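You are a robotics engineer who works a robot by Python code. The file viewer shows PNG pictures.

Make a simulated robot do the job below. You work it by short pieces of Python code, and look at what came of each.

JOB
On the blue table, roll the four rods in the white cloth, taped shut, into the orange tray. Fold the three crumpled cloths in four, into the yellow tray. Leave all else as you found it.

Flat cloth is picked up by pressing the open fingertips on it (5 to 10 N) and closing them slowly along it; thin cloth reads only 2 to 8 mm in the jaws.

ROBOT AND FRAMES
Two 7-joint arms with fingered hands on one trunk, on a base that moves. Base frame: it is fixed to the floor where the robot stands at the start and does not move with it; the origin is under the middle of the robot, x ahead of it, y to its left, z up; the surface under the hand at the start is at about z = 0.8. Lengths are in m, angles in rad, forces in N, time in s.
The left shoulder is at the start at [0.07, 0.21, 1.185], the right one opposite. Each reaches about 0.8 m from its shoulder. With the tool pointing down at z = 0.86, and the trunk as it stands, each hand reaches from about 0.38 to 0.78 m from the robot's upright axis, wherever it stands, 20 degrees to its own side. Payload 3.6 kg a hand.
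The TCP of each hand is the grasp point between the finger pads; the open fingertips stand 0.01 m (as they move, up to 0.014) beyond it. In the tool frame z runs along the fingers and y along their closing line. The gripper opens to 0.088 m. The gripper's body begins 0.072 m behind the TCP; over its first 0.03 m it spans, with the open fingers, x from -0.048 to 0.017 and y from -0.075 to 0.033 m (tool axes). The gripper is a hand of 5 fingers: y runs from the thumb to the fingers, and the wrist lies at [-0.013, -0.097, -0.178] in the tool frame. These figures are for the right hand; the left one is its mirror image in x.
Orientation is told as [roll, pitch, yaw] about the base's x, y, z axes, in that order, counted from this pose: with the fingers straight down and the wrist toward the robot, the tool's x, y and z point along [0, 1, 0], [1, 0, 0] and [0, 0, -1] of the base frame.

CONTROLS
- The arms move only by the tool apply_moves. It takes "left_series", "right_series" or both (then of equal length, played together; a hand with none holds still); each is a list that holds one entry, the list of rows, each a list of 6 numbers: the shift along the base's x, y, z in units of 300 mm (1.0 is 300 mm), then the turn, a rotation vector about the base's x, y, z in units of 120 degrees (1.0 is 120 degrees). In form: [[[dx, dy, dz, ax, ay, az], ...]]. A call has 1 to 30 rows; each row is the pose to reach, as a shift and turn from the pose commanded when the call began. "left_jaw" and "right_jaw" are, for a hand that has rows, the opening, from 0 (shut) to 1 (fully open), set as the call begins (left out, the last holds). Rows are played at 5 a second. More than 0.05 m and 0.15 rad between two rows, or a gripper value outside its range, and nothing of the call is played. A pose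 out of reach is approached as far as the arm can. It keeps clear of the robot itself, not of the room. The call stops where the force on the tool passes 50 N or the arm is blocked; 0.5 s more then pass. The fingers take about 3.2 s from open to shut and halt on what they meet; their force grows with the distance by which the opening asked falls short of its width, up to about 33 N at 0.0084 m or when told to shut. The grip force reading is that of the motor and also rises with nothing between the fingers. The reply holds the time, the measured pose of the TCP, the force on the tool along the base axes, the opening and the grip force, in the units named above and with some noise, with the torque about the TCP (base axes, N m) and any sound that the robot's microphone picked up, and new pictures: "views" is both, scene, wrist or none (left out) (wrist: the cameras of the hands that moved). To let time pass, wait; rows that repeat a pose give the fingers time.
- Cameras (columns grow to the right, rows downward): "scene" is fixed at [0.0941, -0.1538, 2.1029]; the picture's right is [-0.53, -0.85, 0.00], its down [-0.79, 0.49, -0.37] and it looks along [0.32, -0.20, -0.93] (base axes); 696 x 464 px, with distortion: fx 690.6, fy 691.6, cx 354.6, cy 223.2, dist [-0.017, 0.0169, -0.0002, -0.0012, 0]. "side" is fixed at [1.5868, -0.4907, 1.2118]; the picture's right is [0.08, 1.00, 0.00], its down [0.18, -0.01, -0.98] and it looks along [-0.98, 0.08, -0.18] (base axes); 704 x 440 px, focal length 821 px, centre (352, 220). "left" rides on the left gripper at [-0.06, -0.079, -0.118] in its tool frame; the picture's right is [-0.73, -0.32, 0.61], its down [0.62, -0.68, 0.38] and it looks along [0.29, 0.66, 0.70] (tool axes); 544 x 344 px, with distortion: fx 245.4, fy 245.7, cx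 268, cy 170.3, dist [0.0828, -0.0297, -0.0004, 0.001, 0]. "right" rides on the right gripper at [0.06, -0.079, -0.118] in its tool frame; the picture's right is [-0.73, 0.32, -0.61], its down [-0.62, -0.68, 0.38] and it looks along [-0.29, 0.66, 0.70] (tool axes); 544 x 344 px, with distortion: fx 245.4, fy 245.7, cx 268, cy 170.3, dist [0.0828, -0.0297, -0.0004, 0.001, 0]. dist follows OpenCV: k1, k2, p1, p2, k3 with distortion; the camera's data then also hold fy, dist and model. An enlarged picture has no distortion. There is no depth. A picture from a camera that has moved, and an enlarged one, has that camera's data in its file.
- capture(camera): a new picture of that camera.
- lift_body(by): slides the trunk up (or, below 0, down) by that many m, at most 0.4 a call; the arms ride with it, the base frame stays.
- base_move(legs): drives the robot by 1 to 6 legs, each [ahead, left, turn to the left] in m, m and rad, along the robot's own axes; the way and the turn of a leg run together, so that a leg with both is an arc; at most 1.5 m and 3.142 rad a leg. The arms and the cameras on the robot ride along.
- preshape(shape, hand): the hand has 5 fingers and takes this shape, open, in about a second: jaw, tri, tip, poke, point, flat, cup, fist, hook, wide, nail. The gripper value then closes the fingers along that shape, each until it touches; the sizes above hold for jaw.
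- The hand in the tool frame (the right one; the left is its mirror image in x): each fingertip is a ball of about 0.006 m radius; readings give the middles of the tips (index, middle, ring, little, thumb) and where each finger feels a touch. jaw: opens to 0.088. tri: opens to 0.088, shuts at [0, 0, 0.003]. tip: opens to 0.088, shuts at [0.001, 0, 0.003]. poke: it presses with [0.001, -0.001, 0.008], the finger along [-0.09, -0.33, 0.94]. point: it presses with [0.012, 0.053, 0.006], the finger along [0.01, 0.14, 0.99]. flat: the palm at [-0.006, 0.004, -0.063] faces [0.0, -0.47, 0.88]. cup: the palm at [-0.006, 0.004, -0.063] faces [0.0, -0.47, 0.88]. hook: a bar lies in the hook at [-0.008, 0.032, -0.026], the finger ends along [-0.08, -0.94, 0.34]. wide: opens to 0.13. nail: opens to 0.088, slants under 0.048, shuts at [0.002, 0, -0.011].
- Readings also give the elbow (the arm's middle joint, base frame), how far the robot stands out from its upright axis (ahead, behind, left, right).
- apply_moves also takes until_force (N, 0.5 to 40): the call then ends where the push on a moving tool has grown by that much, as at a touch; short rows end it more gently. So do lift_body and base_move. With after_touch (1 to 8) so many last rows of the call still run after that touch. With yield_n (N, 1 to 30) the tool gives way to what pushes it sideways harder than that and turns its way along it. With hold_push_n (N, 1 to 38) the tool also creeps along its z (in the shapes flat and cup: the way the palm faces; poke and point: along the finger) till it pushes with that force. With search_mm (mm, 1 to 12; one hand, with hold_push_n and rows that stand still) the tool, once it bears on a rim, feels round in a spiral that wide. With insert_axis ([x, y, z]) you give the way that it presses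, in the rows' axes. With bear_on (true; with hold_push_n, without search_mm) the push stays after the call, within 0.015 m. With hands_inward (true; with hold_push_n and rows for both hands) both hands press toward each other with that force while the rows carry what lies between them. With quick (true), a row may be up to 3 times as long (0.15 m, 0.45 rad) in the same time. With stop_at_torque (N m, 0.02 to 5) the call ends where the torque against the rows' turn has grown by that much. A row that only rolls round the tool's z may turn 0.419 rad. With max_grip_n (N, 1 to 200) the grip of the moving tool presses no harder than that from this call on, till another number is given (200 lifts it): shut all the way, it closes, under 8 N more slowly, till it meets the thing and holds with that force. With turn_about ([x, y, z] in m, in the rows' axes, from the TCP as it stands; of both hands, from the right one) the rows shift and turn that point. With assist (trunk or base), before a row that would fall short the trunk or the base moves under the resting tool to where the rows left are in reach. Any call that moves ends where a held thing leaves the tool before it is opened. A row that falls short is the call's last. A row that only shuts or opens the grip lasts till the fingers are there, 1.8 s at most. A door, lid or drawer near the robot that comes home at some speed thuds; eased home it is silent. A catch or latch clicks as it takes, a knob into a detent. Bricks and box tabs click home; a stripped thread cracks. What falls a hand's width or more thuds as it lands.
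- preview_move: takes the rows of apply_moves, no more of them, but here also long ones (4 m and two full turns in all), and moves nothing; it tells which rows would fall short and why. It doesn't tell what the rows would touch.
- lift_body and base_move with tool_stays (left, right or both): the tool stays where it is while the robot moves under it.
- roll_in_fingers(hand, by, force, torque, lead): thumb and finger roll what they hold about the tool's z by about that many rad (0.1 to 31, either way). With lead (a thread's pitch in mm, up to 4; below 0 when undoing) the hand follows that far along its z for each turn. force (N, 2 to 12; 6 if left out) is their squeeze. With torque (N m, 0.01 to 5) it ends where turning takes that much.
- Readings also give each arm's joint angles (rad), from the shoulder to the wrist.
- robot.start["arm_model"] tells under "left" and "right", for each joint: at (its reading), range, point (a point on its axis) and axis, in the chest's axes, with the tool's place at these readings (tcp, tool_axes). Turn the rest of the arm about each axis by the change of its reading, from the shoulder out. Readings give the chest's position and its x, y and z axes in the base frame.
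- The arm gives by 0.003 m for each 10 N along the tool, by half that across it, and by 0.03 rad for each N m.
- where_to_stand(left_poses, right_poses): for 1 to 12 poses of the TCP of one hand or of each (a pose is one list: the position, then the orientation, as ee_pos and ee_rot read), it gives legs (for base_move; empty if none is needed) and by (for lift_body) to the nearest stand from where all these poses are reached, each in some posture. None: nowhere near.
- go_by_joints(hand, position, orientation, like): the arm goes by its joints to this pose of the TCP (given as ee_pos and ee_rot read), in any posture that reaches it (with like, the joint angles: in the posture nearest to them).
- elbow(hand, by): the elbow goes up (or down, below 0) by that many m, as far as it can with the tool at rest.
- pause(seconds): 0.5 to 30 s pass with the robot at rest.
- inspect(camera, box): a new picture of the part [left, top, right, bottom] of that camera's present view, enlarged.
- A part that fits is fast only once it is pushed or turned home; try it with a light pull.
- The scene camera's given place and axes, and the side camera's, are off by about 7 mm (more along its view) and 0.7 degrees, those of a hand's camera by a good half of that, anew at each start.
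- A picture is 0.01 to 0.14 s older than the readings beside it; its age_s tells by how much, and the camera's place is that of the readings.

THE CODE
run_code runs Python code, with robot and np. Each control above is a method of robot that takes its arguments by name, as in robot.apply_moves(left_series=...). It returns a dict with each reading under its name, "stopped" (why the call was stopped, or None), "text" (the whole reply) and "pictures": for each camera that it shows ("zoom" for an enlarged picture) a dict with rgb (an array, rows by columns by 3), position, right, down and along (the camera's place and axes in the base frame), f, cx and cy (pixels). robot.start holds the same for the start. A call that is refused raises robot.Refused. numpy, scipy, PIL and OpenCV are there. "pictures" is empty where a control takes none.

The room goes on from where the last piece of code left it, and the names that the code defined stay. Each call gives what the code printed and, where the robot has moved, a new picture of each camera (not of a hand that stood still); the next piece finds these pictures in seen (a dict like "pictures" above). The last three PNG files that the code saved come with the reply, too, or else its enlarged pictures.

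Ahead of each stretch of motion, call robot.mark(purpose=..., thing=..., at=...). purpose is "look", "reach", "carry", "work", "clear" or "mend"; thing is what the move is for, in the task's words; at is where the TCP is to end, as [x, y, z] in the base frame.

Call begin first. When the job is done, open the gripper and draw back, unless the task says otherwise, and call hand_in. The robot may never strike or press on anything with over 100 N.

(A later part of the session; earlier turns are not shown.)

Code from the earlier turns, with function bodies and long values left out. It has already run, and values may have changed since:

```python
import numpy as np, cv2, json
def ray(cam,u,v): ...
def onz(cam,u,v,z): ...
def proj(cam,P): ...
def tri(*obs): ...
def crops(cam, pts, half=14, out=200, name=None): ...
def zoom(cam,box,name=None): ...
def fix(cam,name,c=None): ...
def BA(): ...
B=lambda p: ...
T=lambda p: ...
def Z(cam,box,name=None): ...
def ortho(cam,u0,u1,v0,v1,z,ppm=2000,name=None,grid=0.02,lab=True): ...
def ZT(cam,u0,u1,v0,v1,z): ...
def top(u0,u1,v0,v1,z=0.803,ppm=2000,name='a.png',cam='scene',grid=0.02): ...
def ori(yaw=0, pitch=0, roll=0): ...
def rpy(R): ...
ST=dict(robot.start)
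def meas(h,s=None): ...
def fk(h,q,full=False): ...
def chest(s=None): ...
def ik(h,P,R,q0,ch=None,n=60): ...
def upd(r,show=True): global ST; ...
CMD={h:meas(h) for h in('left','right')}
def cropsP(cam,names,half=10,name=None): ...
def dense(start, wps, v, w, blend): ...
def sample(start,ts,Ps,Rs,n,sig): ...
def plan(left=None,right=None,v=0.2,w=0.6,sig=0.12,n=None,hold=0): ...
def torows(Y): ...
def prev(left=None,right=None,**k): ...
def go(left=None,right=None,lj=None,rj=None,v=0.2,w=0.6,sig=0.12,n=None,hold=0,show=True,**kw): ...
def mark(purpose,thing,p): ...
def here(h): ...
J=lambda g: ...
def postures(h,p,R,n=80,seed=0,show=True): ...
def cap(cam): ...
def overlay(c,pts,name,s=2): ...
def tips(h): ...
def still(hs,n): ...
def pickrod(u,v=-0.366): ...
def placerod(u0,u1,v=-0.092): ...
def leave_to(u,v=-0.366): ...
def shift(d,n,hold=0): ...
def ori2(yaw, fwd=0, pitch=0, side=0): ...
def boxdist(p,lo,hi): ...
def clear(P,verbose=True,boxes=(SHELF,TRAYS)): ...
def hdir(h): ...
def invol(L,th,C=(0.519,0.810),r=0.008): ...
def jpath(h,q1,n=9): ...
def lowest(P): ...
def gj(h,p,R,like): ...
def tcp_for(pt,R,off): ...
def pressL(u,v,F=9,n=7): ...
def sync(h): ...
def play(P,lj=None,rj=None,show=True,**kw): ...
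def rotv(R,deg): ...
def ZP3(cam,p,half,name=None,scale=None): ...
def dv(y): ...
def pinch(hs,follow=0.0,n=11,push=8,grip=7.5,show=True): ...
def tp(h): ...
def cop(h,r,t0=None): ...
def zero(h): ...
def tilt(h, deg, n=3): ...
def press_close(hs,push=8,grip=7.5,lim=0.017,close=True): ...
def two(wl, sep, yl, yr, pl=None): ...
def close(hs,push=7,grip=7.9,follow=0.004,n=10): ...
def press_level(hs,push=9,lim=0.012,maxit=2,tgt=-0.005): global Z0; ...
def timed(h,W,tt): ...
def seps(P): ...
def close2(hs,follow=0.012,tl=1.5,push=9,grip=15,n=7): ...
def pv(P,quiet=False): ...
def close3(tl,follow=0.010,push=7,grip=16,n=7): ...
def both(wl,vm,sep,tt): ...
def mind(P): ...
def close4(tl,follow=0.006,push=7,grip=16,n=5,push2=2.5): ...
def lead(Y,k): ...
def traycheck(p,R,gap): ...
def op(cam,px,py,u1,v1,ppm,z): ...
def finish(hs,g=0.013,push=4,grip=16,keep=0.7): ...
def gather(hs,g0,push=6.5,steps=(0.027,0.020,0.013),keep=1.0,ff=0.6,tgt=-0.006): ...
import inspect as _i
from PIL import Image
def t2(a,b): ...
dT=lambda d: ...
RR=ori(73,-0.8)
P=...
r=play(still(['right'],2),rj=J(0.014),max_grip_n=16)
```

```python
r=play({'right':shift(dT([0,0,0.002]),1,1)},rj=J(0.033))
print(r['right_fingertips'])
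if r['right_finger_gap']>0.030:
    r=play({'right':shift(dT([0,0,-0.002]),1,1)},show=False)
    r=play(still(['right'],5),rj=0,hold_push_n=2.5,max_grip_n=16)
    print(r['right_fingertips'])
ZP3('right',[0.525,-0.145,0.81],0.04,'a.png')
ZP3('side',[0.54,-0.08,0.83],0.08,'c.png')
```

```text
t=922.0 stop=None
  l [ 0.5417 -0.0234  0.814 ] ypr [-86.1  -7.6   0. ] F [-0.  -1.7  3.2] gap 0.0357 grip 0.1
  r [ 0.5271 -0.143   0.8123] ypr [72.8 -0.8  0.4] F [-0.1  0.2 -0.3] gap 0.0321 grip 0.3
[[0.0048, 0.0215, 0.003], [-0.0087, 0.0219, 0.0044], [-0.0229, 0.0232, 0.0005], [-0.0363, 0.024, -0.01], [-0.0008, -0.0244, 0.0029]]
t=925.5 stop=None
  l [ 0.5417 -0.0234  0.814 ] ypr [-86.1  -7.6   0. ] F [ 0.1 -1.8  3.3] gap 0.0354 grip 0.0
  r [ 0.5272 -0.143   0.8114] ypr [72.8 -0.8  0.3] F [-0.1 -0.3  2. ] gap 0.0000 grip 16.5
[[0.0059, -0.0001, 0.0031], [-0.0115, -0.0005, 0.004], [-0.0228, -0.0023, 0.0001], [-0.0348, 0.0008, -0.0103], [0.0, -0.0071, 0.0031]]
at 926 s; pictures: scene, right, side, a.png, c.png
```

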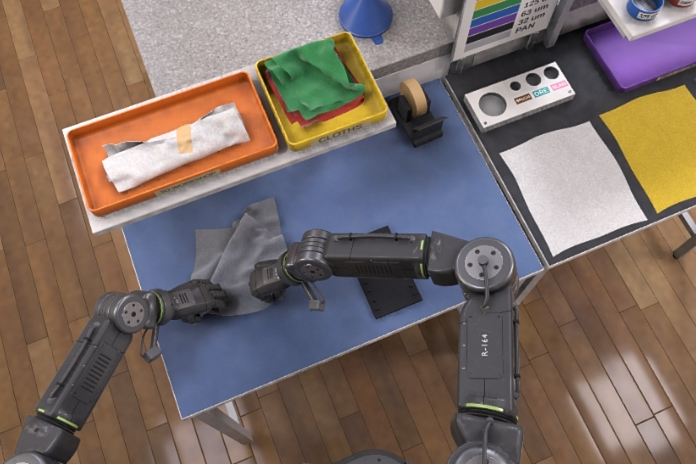

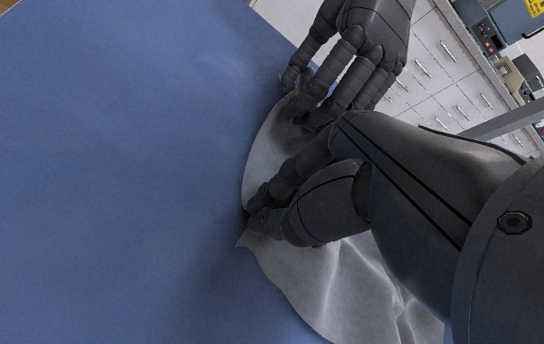

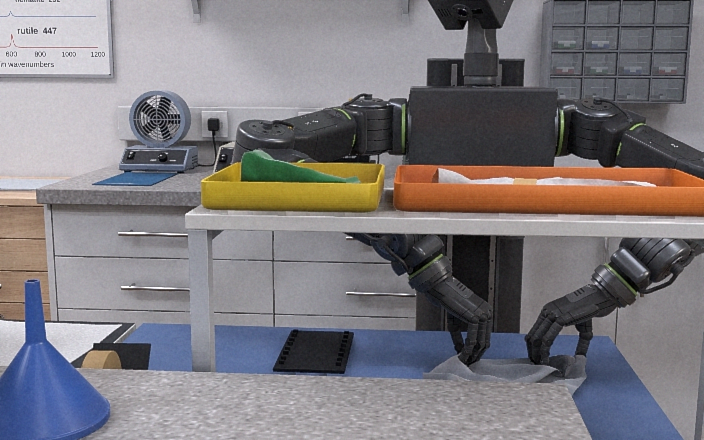

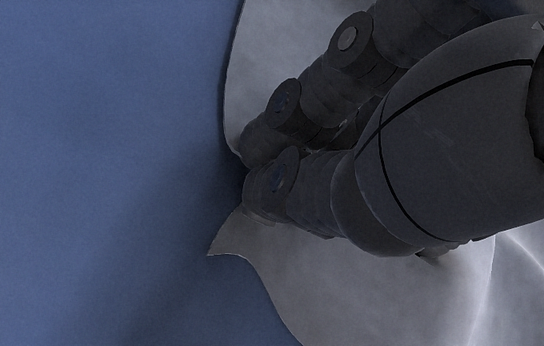

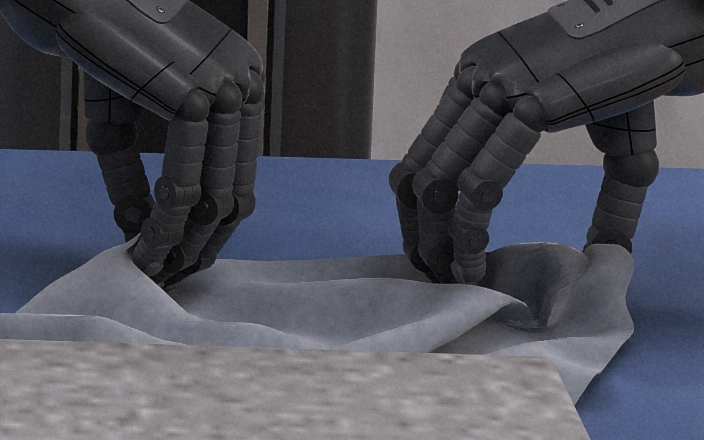

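```python
p=here('right')
P=plan(right=[(p+[-0.001,-0.004,0.008],RR,0.04),(p+[-0.005,-0.026,0.010],RR,0.04)],v=0.05)
mark('work','grey cloth',p+[-0.005,-0.026,0.010])
r=play(P)
ZP3('right',[0.535,-0.06,0.81],0.07,'a.png')
ZP3('left',[0.545,-0.02,0.812],0.045,'b.png')
ZP3('side',[0.54,-0.06,0.83],0.07,'c.png')
```

```text
t=927.1 stop=None
  l [ 0.5417 -0.0234  0.8137] ypr [-86.1  -7.6   0. ] F [-0.1 -1.8  3. ] gap 0.0362 grip 0.0
  r [ 0.5218 -0.1691  0.8208] ypr [72.9 -0.8  0.4] F [ 0.1  1.1 -0.1] gap 0.0000 grip 15.9
at 927 s; pictures: scene, right, side, a.png, b.png, c.png
```

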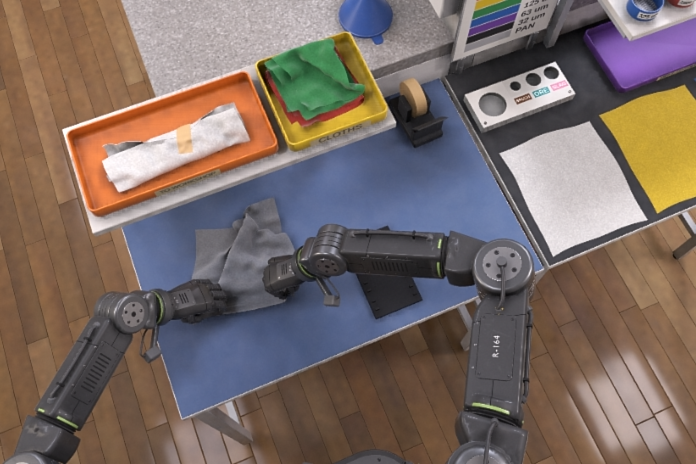

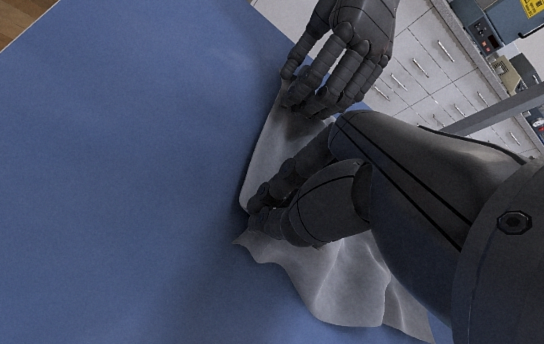

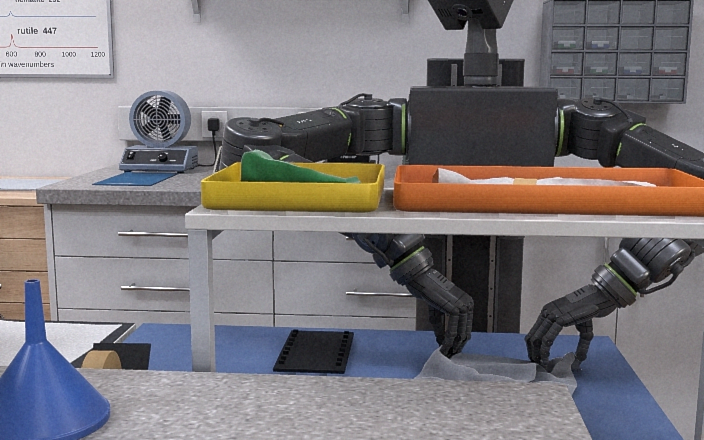

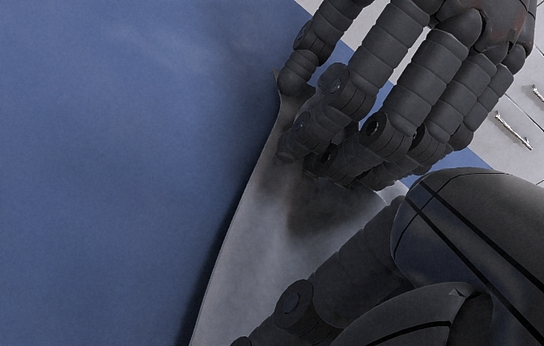

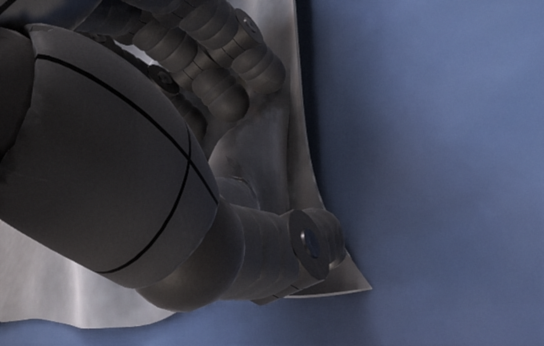

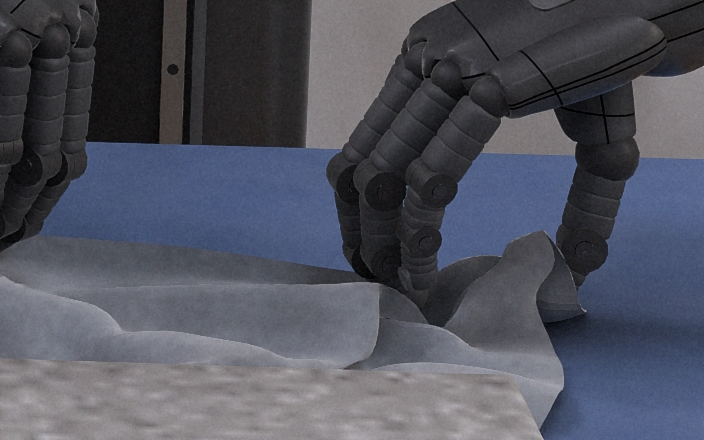

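```python
c=ZP3('left',[0.54,-0.03,0.805],0.06)
ortho(c,0.50,0.59,-0.09,0.03,0.802,7000,'a.png',0.01)
c2=ZP3('right',[0.54,-0.03,0.805],0.06)
ortho(c2,0.50,0.59,-0.09,0.03,0.802,7000,'b.png',0.01)
top(0.46,0.76,-0.26,0.06,z=0.803,ppm=2600,name='c.png')
print(tp('left'))
```

```text
[[ 0.5381 -0.0481  0.8126]
 [ 0.5532 -0.0463  0.8142]
 [ 0.5664 -0.0462  0.8169]
 [ 0.5775 -0.0445  0.827 ]
 [ 0.5397  0.0018  0.809 ]]
at 927 s; pictures: a.png, b.png, c.png
```

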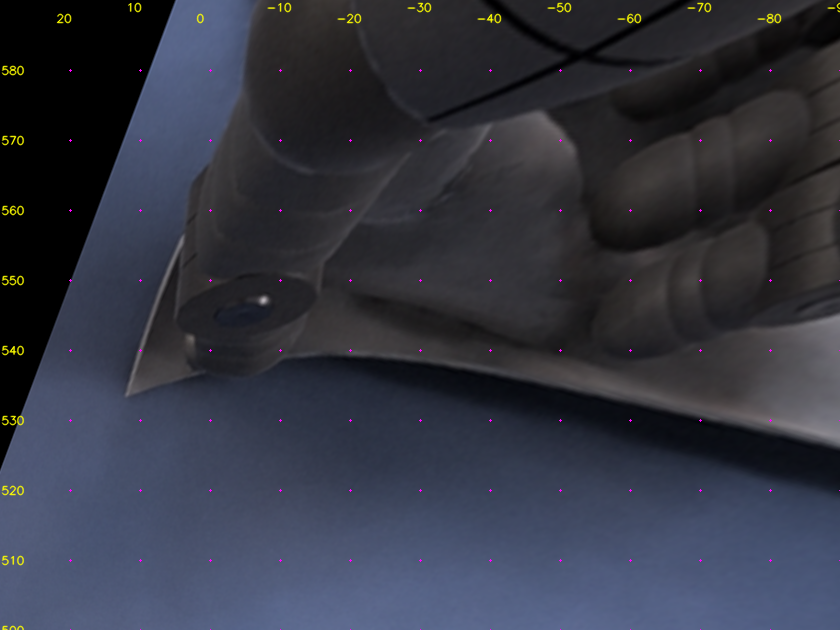

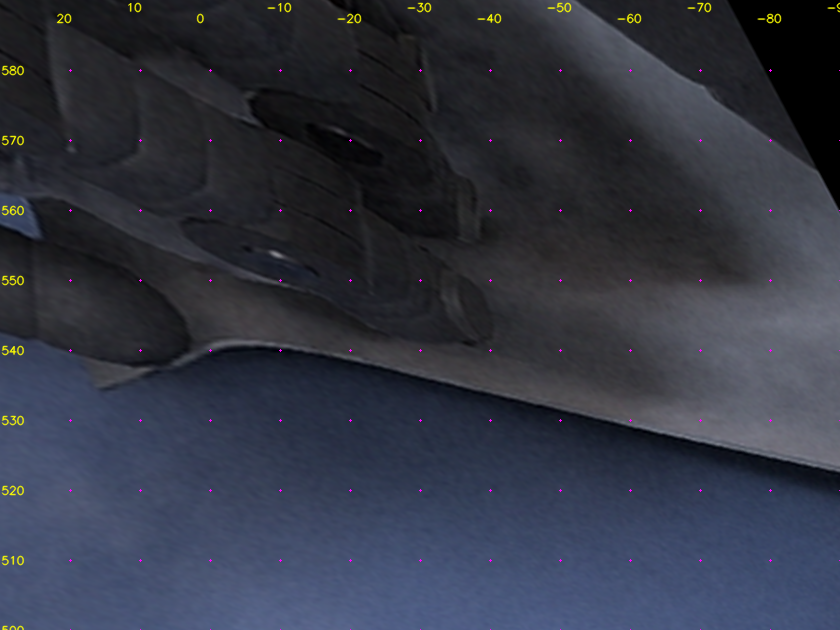

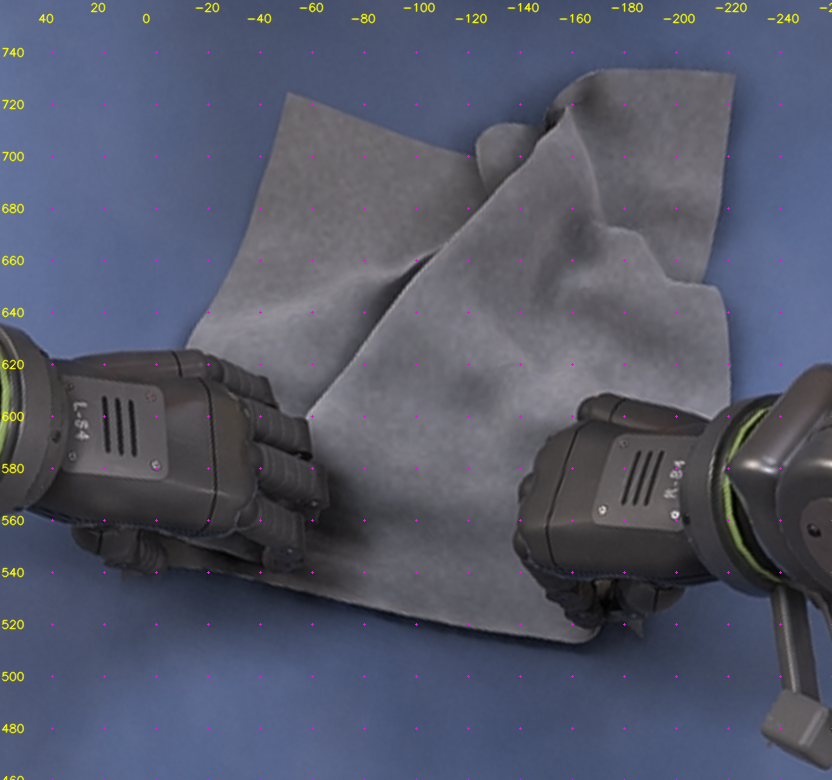

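```python
RL=ori(-88,-0.8);gl=0.052;offL=(0,-(gl/2+0.006),0.002)
pt=[0.5455,0.0012,0.8095]
pl=tcp_for(pt,RL,offL);print(pl)
pl[2]=0.8135
p=here('right')
P=plan(left=[(here('left')+[0,0,0.002],CMD['left'][1],0.01),(pl+[0,0,0.001],RL,0.012),([pl[0],pl[1],0.8122],RL,0.01)],right=[(p+[0.003,0.024,-0.004],RR,0.04)],v=0.02)
print(mind(P))
mark('reach','grey cloth',pl)
play(P,lj=J(gl))
print(tp('left'))
c=ZP3('left',[0.54,-0.03,0.805],0.06,'b.png')
ortho(c,0.50,0.59,-0.09,0.03,0.802,7000,'a.png',0.01)
```

```text
[ 0.5466 -0.0307  0.8119]
[0.072 0.069 0.063 0.056 0.05  0.044 0.041 0.041]
t=929.7 stop=None
  l [ 0.5471 -0.0307  0.815 ] ypr [-88.2  -0.7   0. ] F [-0.3 -0.   0.3] gap 0.0235 grip 0.5
  r [ 0.5254 -0.1451  0.8164] ypr [72.9 -0.8  0.4] F [-0.3  0.1  0. ] gap 0.0000 grip 15.8
[[ 0.5427 -0.0477  0.8118]
 [ 0.5568 -0.0473  0.8119]
 [ 0.5706 -0.0411  0.8143]
 [ 0.5837 -0.0418  0.8254]
 [ 0.547  -0.0139  0.8124]]
at 930 s; pictures: scene, right, left, side, b.png, a.png
```

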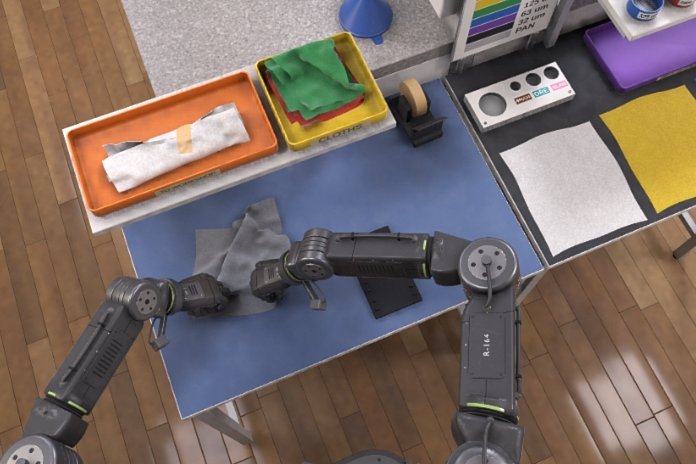

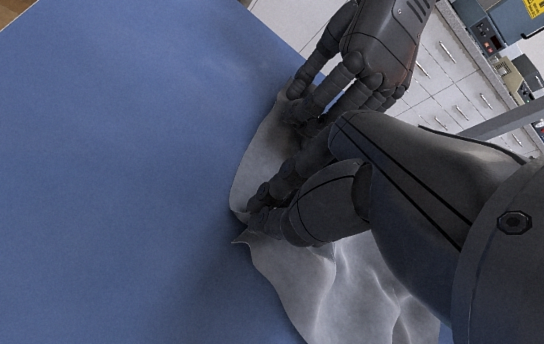

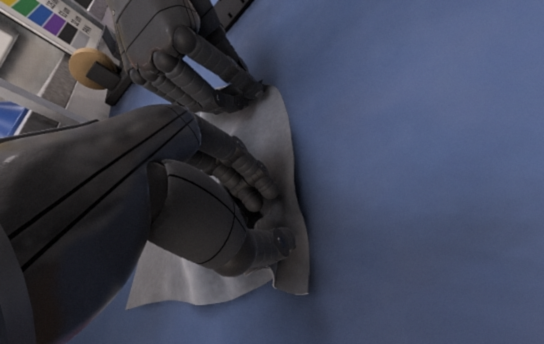

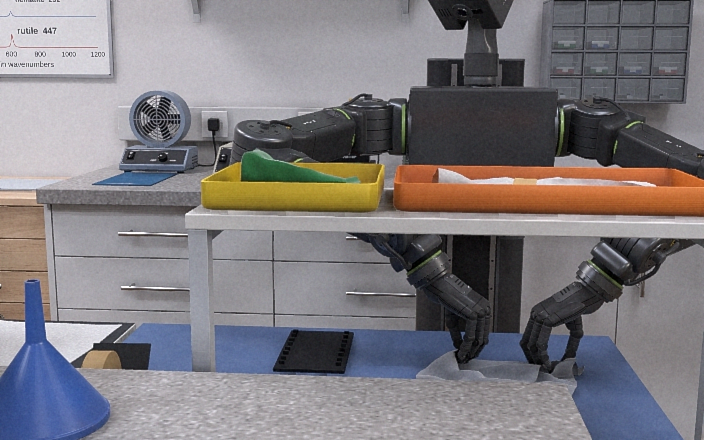

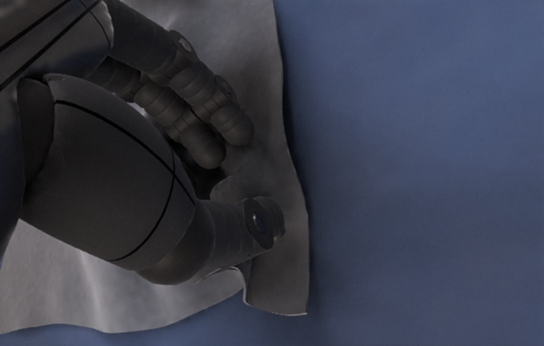

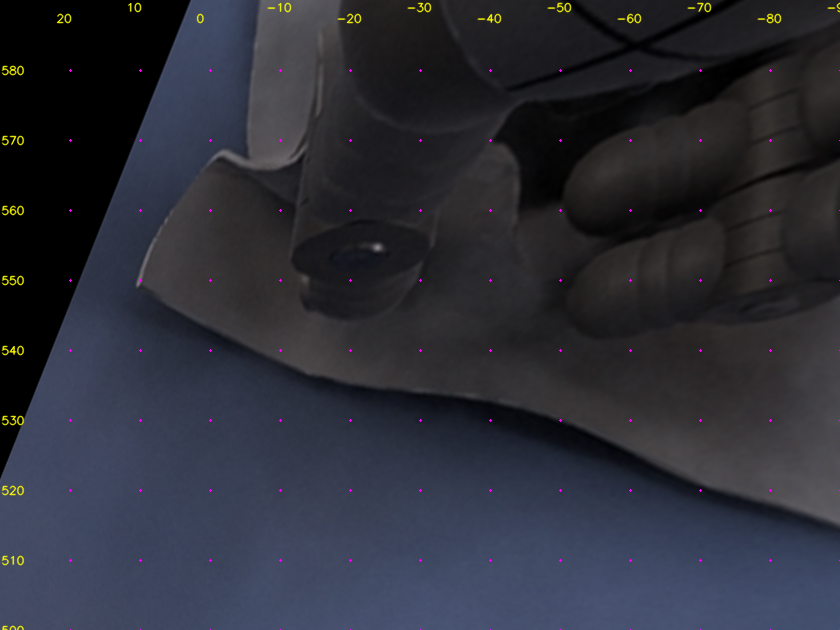

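```python
print(ST['text'])
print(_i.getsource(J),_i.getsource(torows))
r=upd(robot.pause(seconds=0.5));print(r['left_fingertips'])
```

```text
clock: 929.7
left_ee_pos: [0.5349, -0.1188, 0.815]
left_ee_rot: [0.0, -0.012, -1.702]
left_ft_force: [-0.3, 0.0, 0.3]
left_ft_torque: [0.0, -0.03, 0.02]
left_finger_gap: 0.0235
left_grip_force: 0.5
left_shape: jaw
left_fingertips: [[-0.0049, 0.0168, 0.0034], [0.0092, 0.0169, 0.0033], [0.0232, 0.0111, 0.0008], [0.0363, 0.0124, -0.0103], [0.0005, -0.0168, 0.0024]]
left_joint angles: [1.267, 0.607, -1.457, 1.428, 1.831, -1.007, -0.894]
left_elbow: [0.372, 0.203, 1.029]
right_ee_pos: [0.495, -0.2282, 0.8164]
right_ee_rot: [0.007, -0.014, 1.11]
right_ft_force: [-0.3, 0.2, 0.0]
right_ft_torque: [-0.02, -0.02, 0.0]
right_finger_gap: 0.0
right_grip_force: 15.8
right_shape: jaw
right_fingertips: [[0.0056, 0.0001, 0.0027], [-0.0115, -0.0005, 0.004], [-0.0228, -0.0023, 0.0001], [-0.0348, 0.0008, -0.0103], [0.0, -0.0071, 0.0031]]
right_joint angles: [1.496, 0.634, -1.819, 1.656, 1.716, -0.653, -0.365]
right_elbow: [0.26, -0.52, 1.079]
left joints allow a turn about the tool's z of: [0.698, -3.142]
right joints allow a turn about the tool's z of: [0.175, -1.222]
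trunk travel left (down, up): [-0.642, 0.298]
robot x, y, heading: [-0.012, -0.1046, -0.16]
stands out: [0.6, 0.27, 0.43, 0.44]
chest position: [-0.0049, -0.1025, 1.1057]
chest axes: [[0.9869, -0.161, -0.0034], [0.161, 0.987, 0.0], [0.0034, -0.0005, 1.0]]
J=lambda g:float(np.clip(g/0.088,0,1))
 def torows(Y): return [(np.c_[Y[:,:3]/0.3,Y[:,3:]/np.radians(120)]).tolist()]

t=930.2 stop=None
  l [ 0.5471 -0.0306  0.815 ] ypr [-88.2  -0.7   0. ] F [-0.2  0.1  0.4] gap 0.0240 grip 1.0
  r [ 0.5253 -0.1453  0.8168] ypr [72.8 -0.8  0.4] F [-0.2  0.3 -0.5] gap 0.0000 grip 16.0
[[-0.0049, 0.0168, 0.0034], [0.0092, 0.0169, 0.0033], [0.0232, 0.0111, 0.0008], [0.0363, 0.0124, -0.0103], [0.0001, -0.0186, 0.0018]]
at 930 s; pictures: scene, side
```

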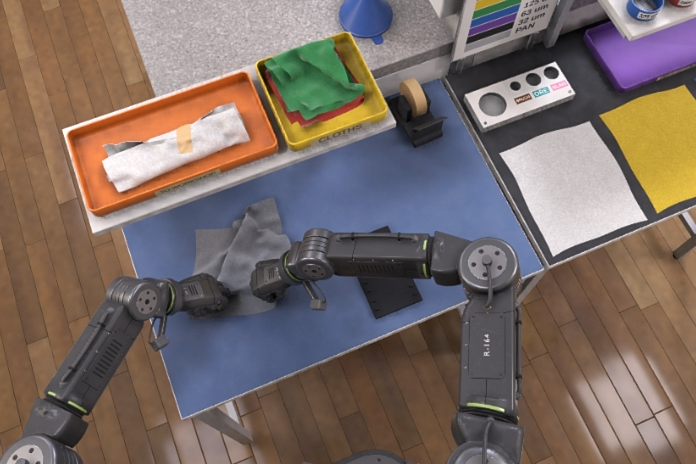

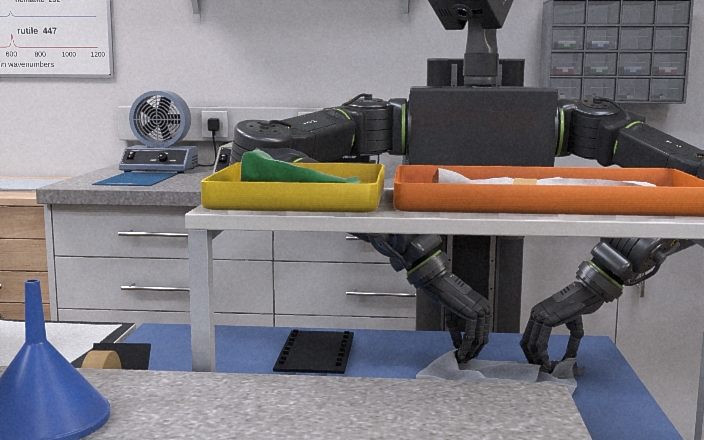

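```python
sync('left')
r=play({'left':shift(dT([0,0,0.001]),1,3)},lj=J(0.055))
print(r['left_fingertips'],r['left_finger_gap'])
c=ZP3('left',[0.54,-0.03,0.805],0.06,'b.png')
ortho(c,0.50,0.59,-0.09,0.03,0.802,7000,'a.png',0.01)
```

```text
t=931.2 stop=None
  l [ 0.5471 -0.0306  0.815 ] ypr [-88.2  -0.7   0. ] F [-0.1  0.2 -0.1] gap 0.0547 grip 0.0
  r [ 0.5253 -0.1453  0.8168] ypr [72.8 -0.8  0.4] F [-0.2  0.3 -0.3] gap 0.0000 grip 16.5
[[-0.0054, 0.0334, 0.0043], [0.0081, 0.0333, 0.0025], [0.023, 0.0331, -0.0012], [0.036, 0.0366, -0.0108], [-0.0002, -0.0339, 0.0029]] 0.0547
at 931 s; pictures: scene, left, side, b.png, a.png
```

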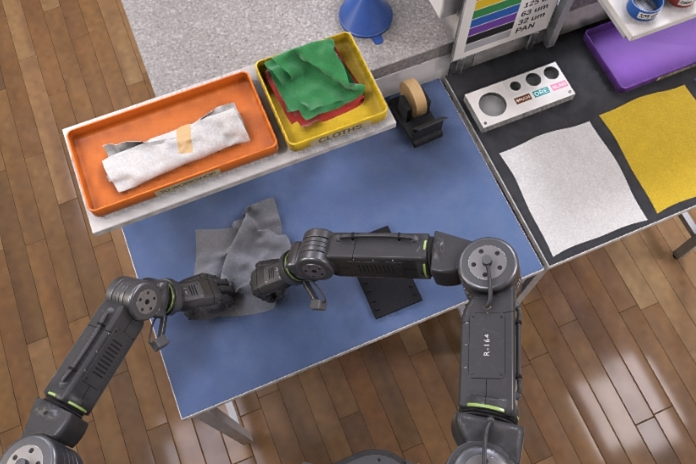

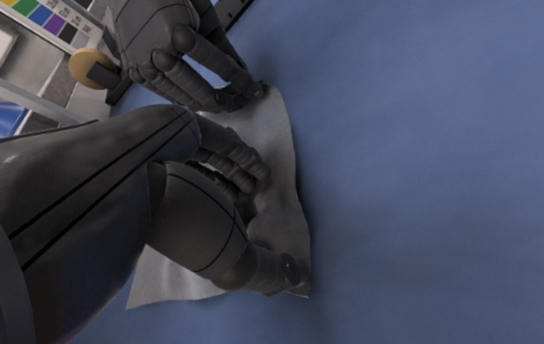

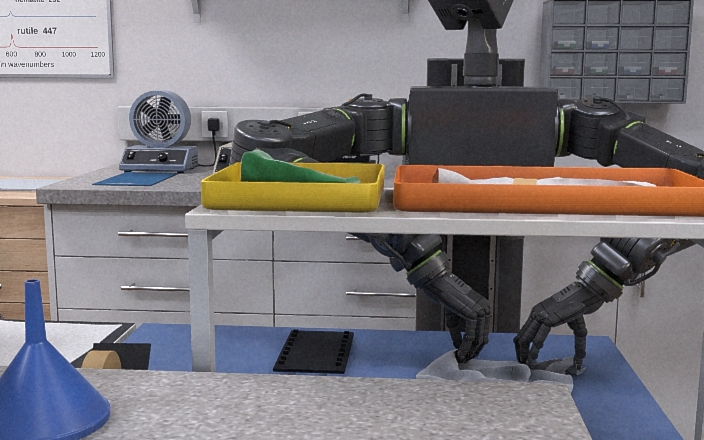

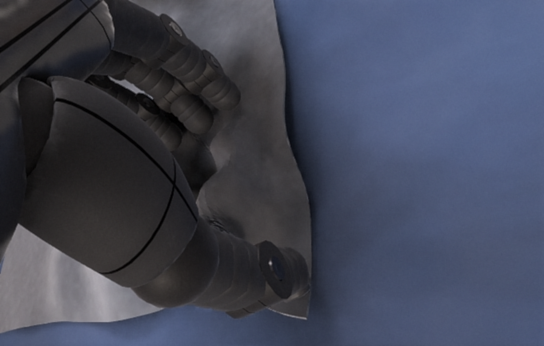

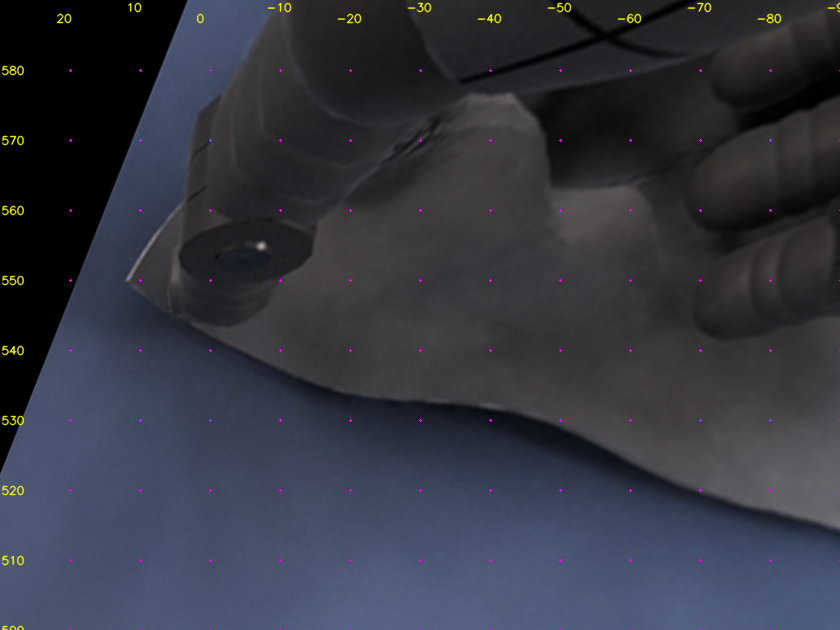

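```python
sync('left')
RL=ori(-97,-0.8);offL=(0,-0.034,0.002)
pl=tcp_for([0.549,-0.002,0.8095],RL,offL);pl[2]=0.8118
P=plan(left=[(pl+[0,0,0.003],RL,0.02),(pl,RL,0.015)],v=0.03,w=0.4)
Pm=dict(P);Pm['right']=np.zeros_like(P['left']);print(mind(Pm))
mark('reach','grey cloth',pl)
play(P)
press_level(['left'],push=7,tgt=-0.008)
print(tp('left'),ST['left_finger_gap'])
c=ZP3('left',[0.54,-0.03,0.805],0.06,'b.png')
ortho(c,0.50,0.59,-0.09,0.03,0.802,7000,'a.png',0.01)
```

```text
[0.031 0.028 0.026 0.026 0.026]
t=932.6 stop=None
  l [ 0.5447 -0.0359  0.8123] ypr [-96.9  -0.8  -0.2] F [-0.2  0.6  0.2] gap 0.0554 grip 0.1
  r [ 0.5252 -0.1453  0.8168] ypr [72.8 -0.8  0.4] F [-0.2  0.2 -0.3] gap 0.0000 grip 16.0
cop {'left': (array([ 0.0146, -0.0281]), np.float64(-8.0))} [None]
cop {'left': (array([ 0.0131, -0.0069]), np.float64(-6.4))} [None]
[[ 0.535  -0.0696  0.8068]
 [ 0.5488 -0.0699  0.8078]
 [ 0.5636 -0.0715  0.8115]
 [ 0.5762 -0.0748  0.8201]
 [ 0.5491 -0.0017  0.8065]] 0.0558
at 934 s; pictures: scene, left, side, b.png, a.png
```

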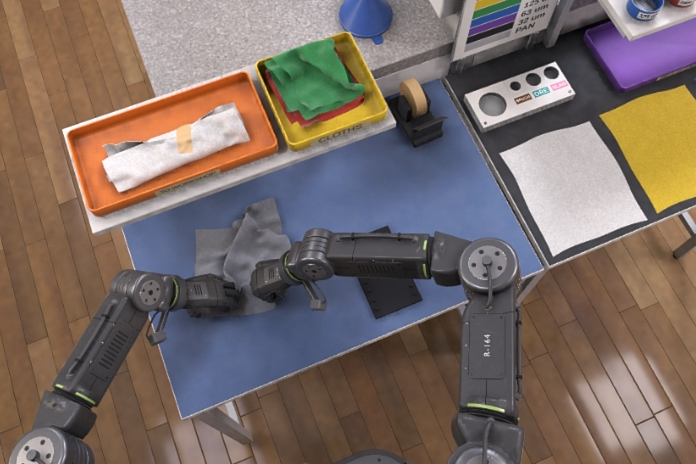

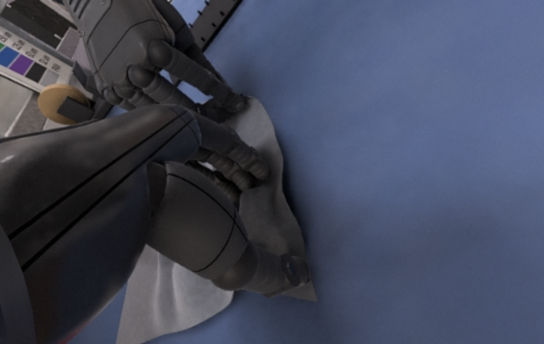

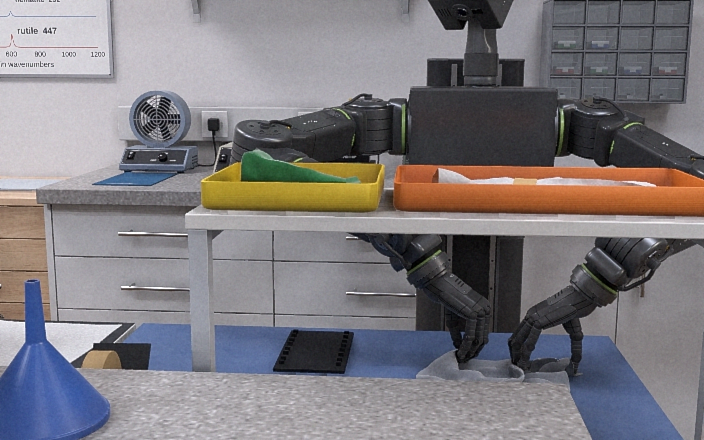

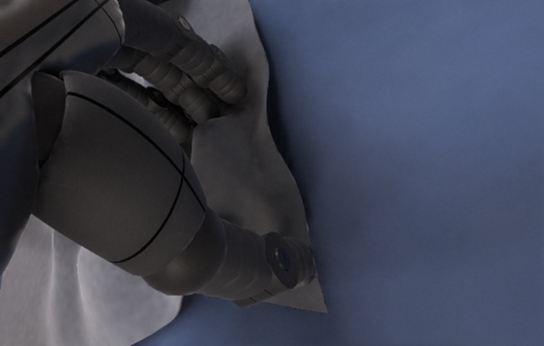

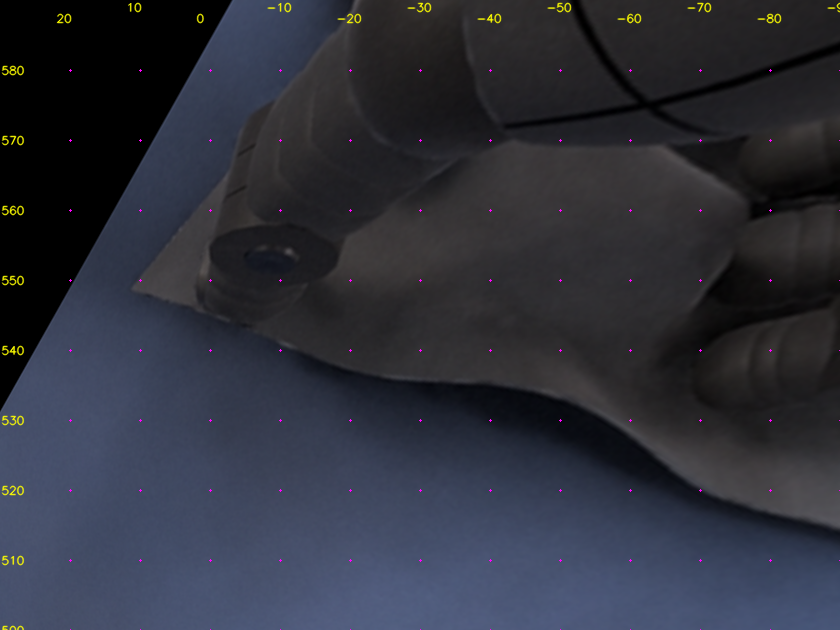

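```python
r=play(still(['left'],3),lj=J(0.026),hold_push_n=7)
print(r['left_fingertips'])
ZP3('left',[0.545,-0.035,0.81],0.045,'a.png')
r=play(still(['left'],4),lj=0,hold_push_n=2.5,max_grip_n=16)
print(r['left_fingertips'])
ZP3('left',[0.545,-0.035,0.81],0.045,'b.png')
ZP3('side',[0.54,-0.08,0.83],0.08,'c.png')
```

```text
t=936.2 stop=None
  l [ 0.5445 -0.0375  0.8096] ypr [-96.8  -0.4   0.1] F [-0.6 -2.8  7.2] gap 0.0167 grip 2.2
  r [ 0.525  -0.1458  0.8169] ypr [72.8 -0.8  0.4] F [0.  0.4 0.1] gap 0.0000 grip 16.2
[[-0.004, 0.0099, 0.0014], [0.0096, 0.0149, 0.0032], [0.0225, 0.0088, -0.0002], [0.0362, 0.0115, -0.0092], [-0.0001, -0.0108, 0.0004]]
t=937.8 stop=None
  l [ 0.5449 -0.0366  0.8101] ypr [-96.8  -0.3   0. ] F [ 0.6 -1.4  3.8] gap 0.0077 grip 16.1
  r [ 0.5252 -0.1455  0.8169] ypr [72.8 -0.8  0.4] F [-0.2  0.6 -0.1] gap 0.0000 grip 15.7
[[-0.0052, 0.0093, 0.0034], [0.0094, 0.0085, 0.0017], [0.0226, 0.0045, 0.0008], [0.0356, 0.0053, -0.01], [-0.0012, -0.0031, -0.0006]]
at 938 s; pictures: scene, left, side, a.png, b.png, c.png
```

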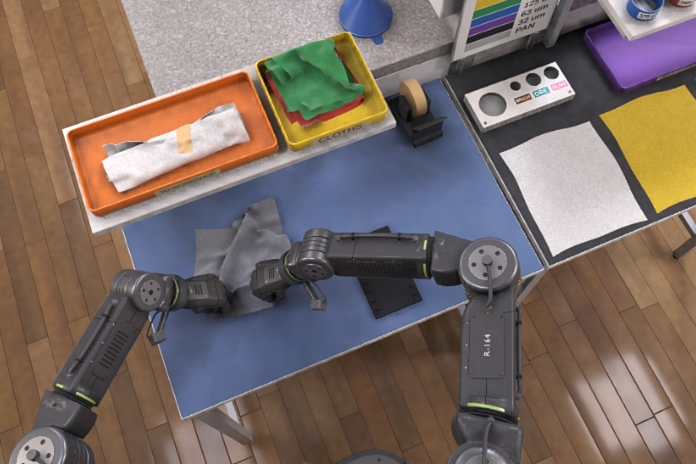

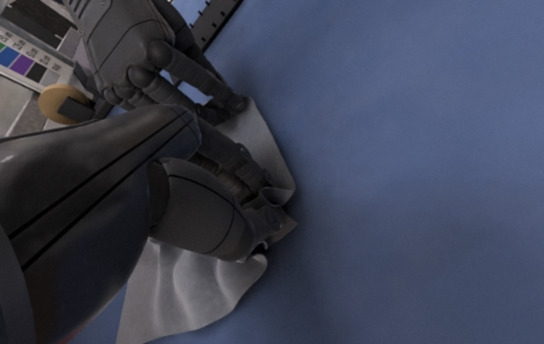

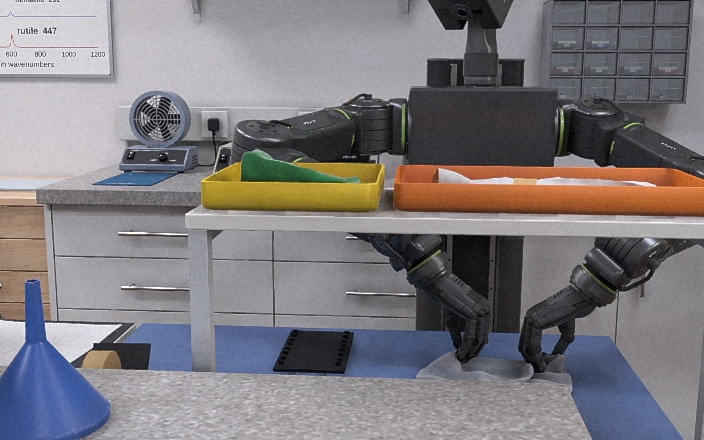

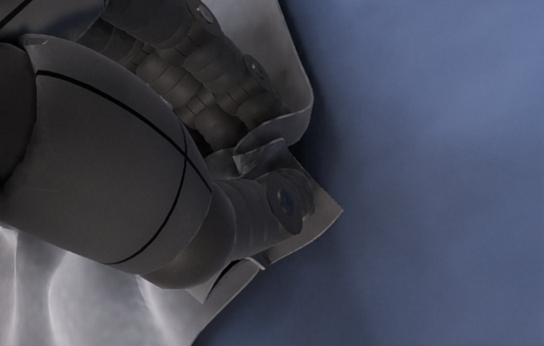

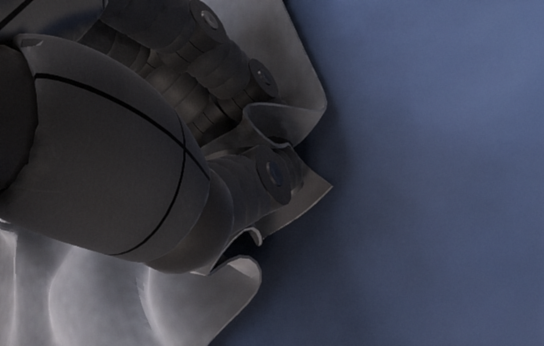

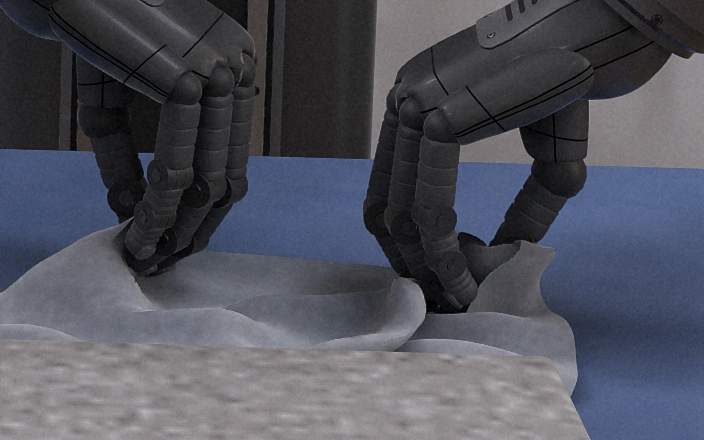

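```python
Lw=[([0.543,-0.037,0.825],ori(-95,-1),0.05),([0.515,-0.040,0.865],ori(-86,-3))]
Rw=[([0.525,-0.148,0.83],ori(73,-1),0.05),([0.512,-0.160,0.865],ori(75,-3))]
P=plan(left=timed('left',Lw,[0.4,0.7]),right=timed('right',Rw,[0.4,0.7]))
ok=pv(P);seps(P);print(mind(P))
if ok:
    mark('work','grey cloth',Rw[-1][0])
    play(P)
    ZP3('side',[0.53,-0.10,0.85],0.08,'a.png')
    top(0.44,0.76,-0.27,0.05,z=0.803,ppm=2500,name='b.png')
    Image.fromarray(cap('left')['rgb']).resize((1088,688)).save('c.png')
```

```text
['every row is in reach'] 8
left shelf clearance (np.float64(0.056), 2, 0) ik err 0.0001 q [ 1.32  0.7  -1.43  1.65  1.8  -0.99 -0.69] elbow [0.3257 0.2852 1.0454]
right shelf clearance (np.float64(0.106), 3, 0) ik err 0.0002 q [ 1.55  0.74 -1.76  1.76  1.79 -0.71 -0.42] elbow [ 0.3253 -0.4953  1.0969]
hands apart -0.022 0
left table clearance (np.float64(0.006), 0, 5)
right table clearance (np.float64(0.014), 0, 5)
sep [0.111 0.111 0.112 0.114 0.116 0.118 0.119 0.12 ]
[0.047 0.048 0.05  0.052 0.055 0.057 0.059 0.06 ]
at 938 s; pictures: scene, side
```

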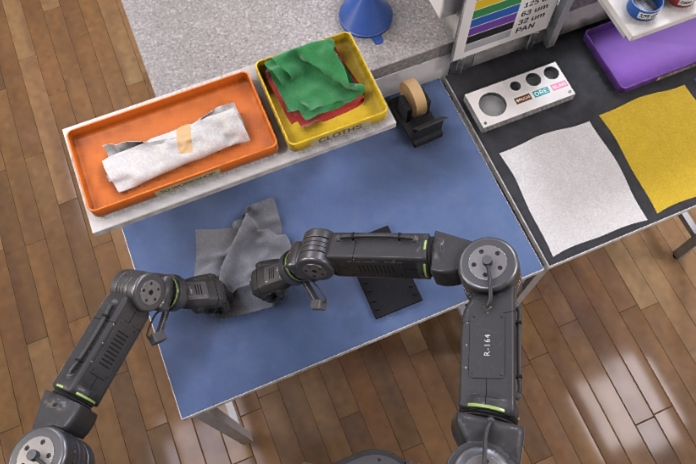

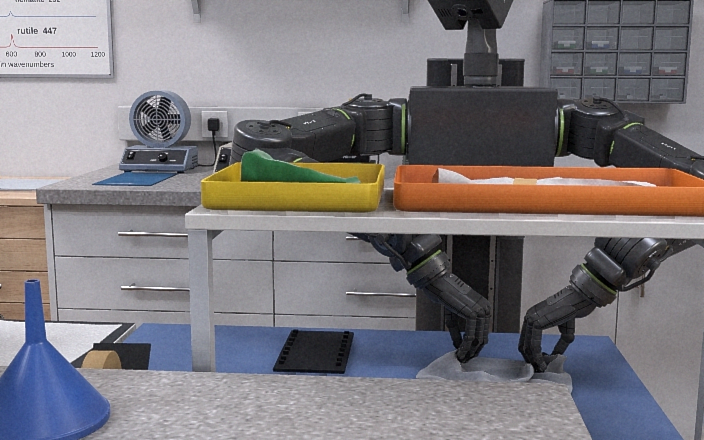

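```python
mark('work','grey cloth',Rw[-1][0])
play(P)
ZP3('side',[0.53,-0.10,0.85],0.08,'a.png')
top(0.44,0.76,-0.27,0.05,z=0.803,ppm=2500,name='b.png')
Image.fromarray(cap('left')['rgb']).resize((1088,688)).save('c.png')
```

```text
t=940.0 stop=None
  l [ 0.5148 -0.0398  0.865 ] ypr [-85.9  -2.9  -0. ] F [-0.1 -3.3 -0.1] gap 0.0070 grip 16.2
  r [ 0.512  -0.1595  0.8653] ypr [74.9 -3.1  0.6] F [ 0.2  3.6 -0.8] gap 0.0000 grip 16.0
at 940 s; pictures: scene, right, left, side, a.png, b.png, c.png
```

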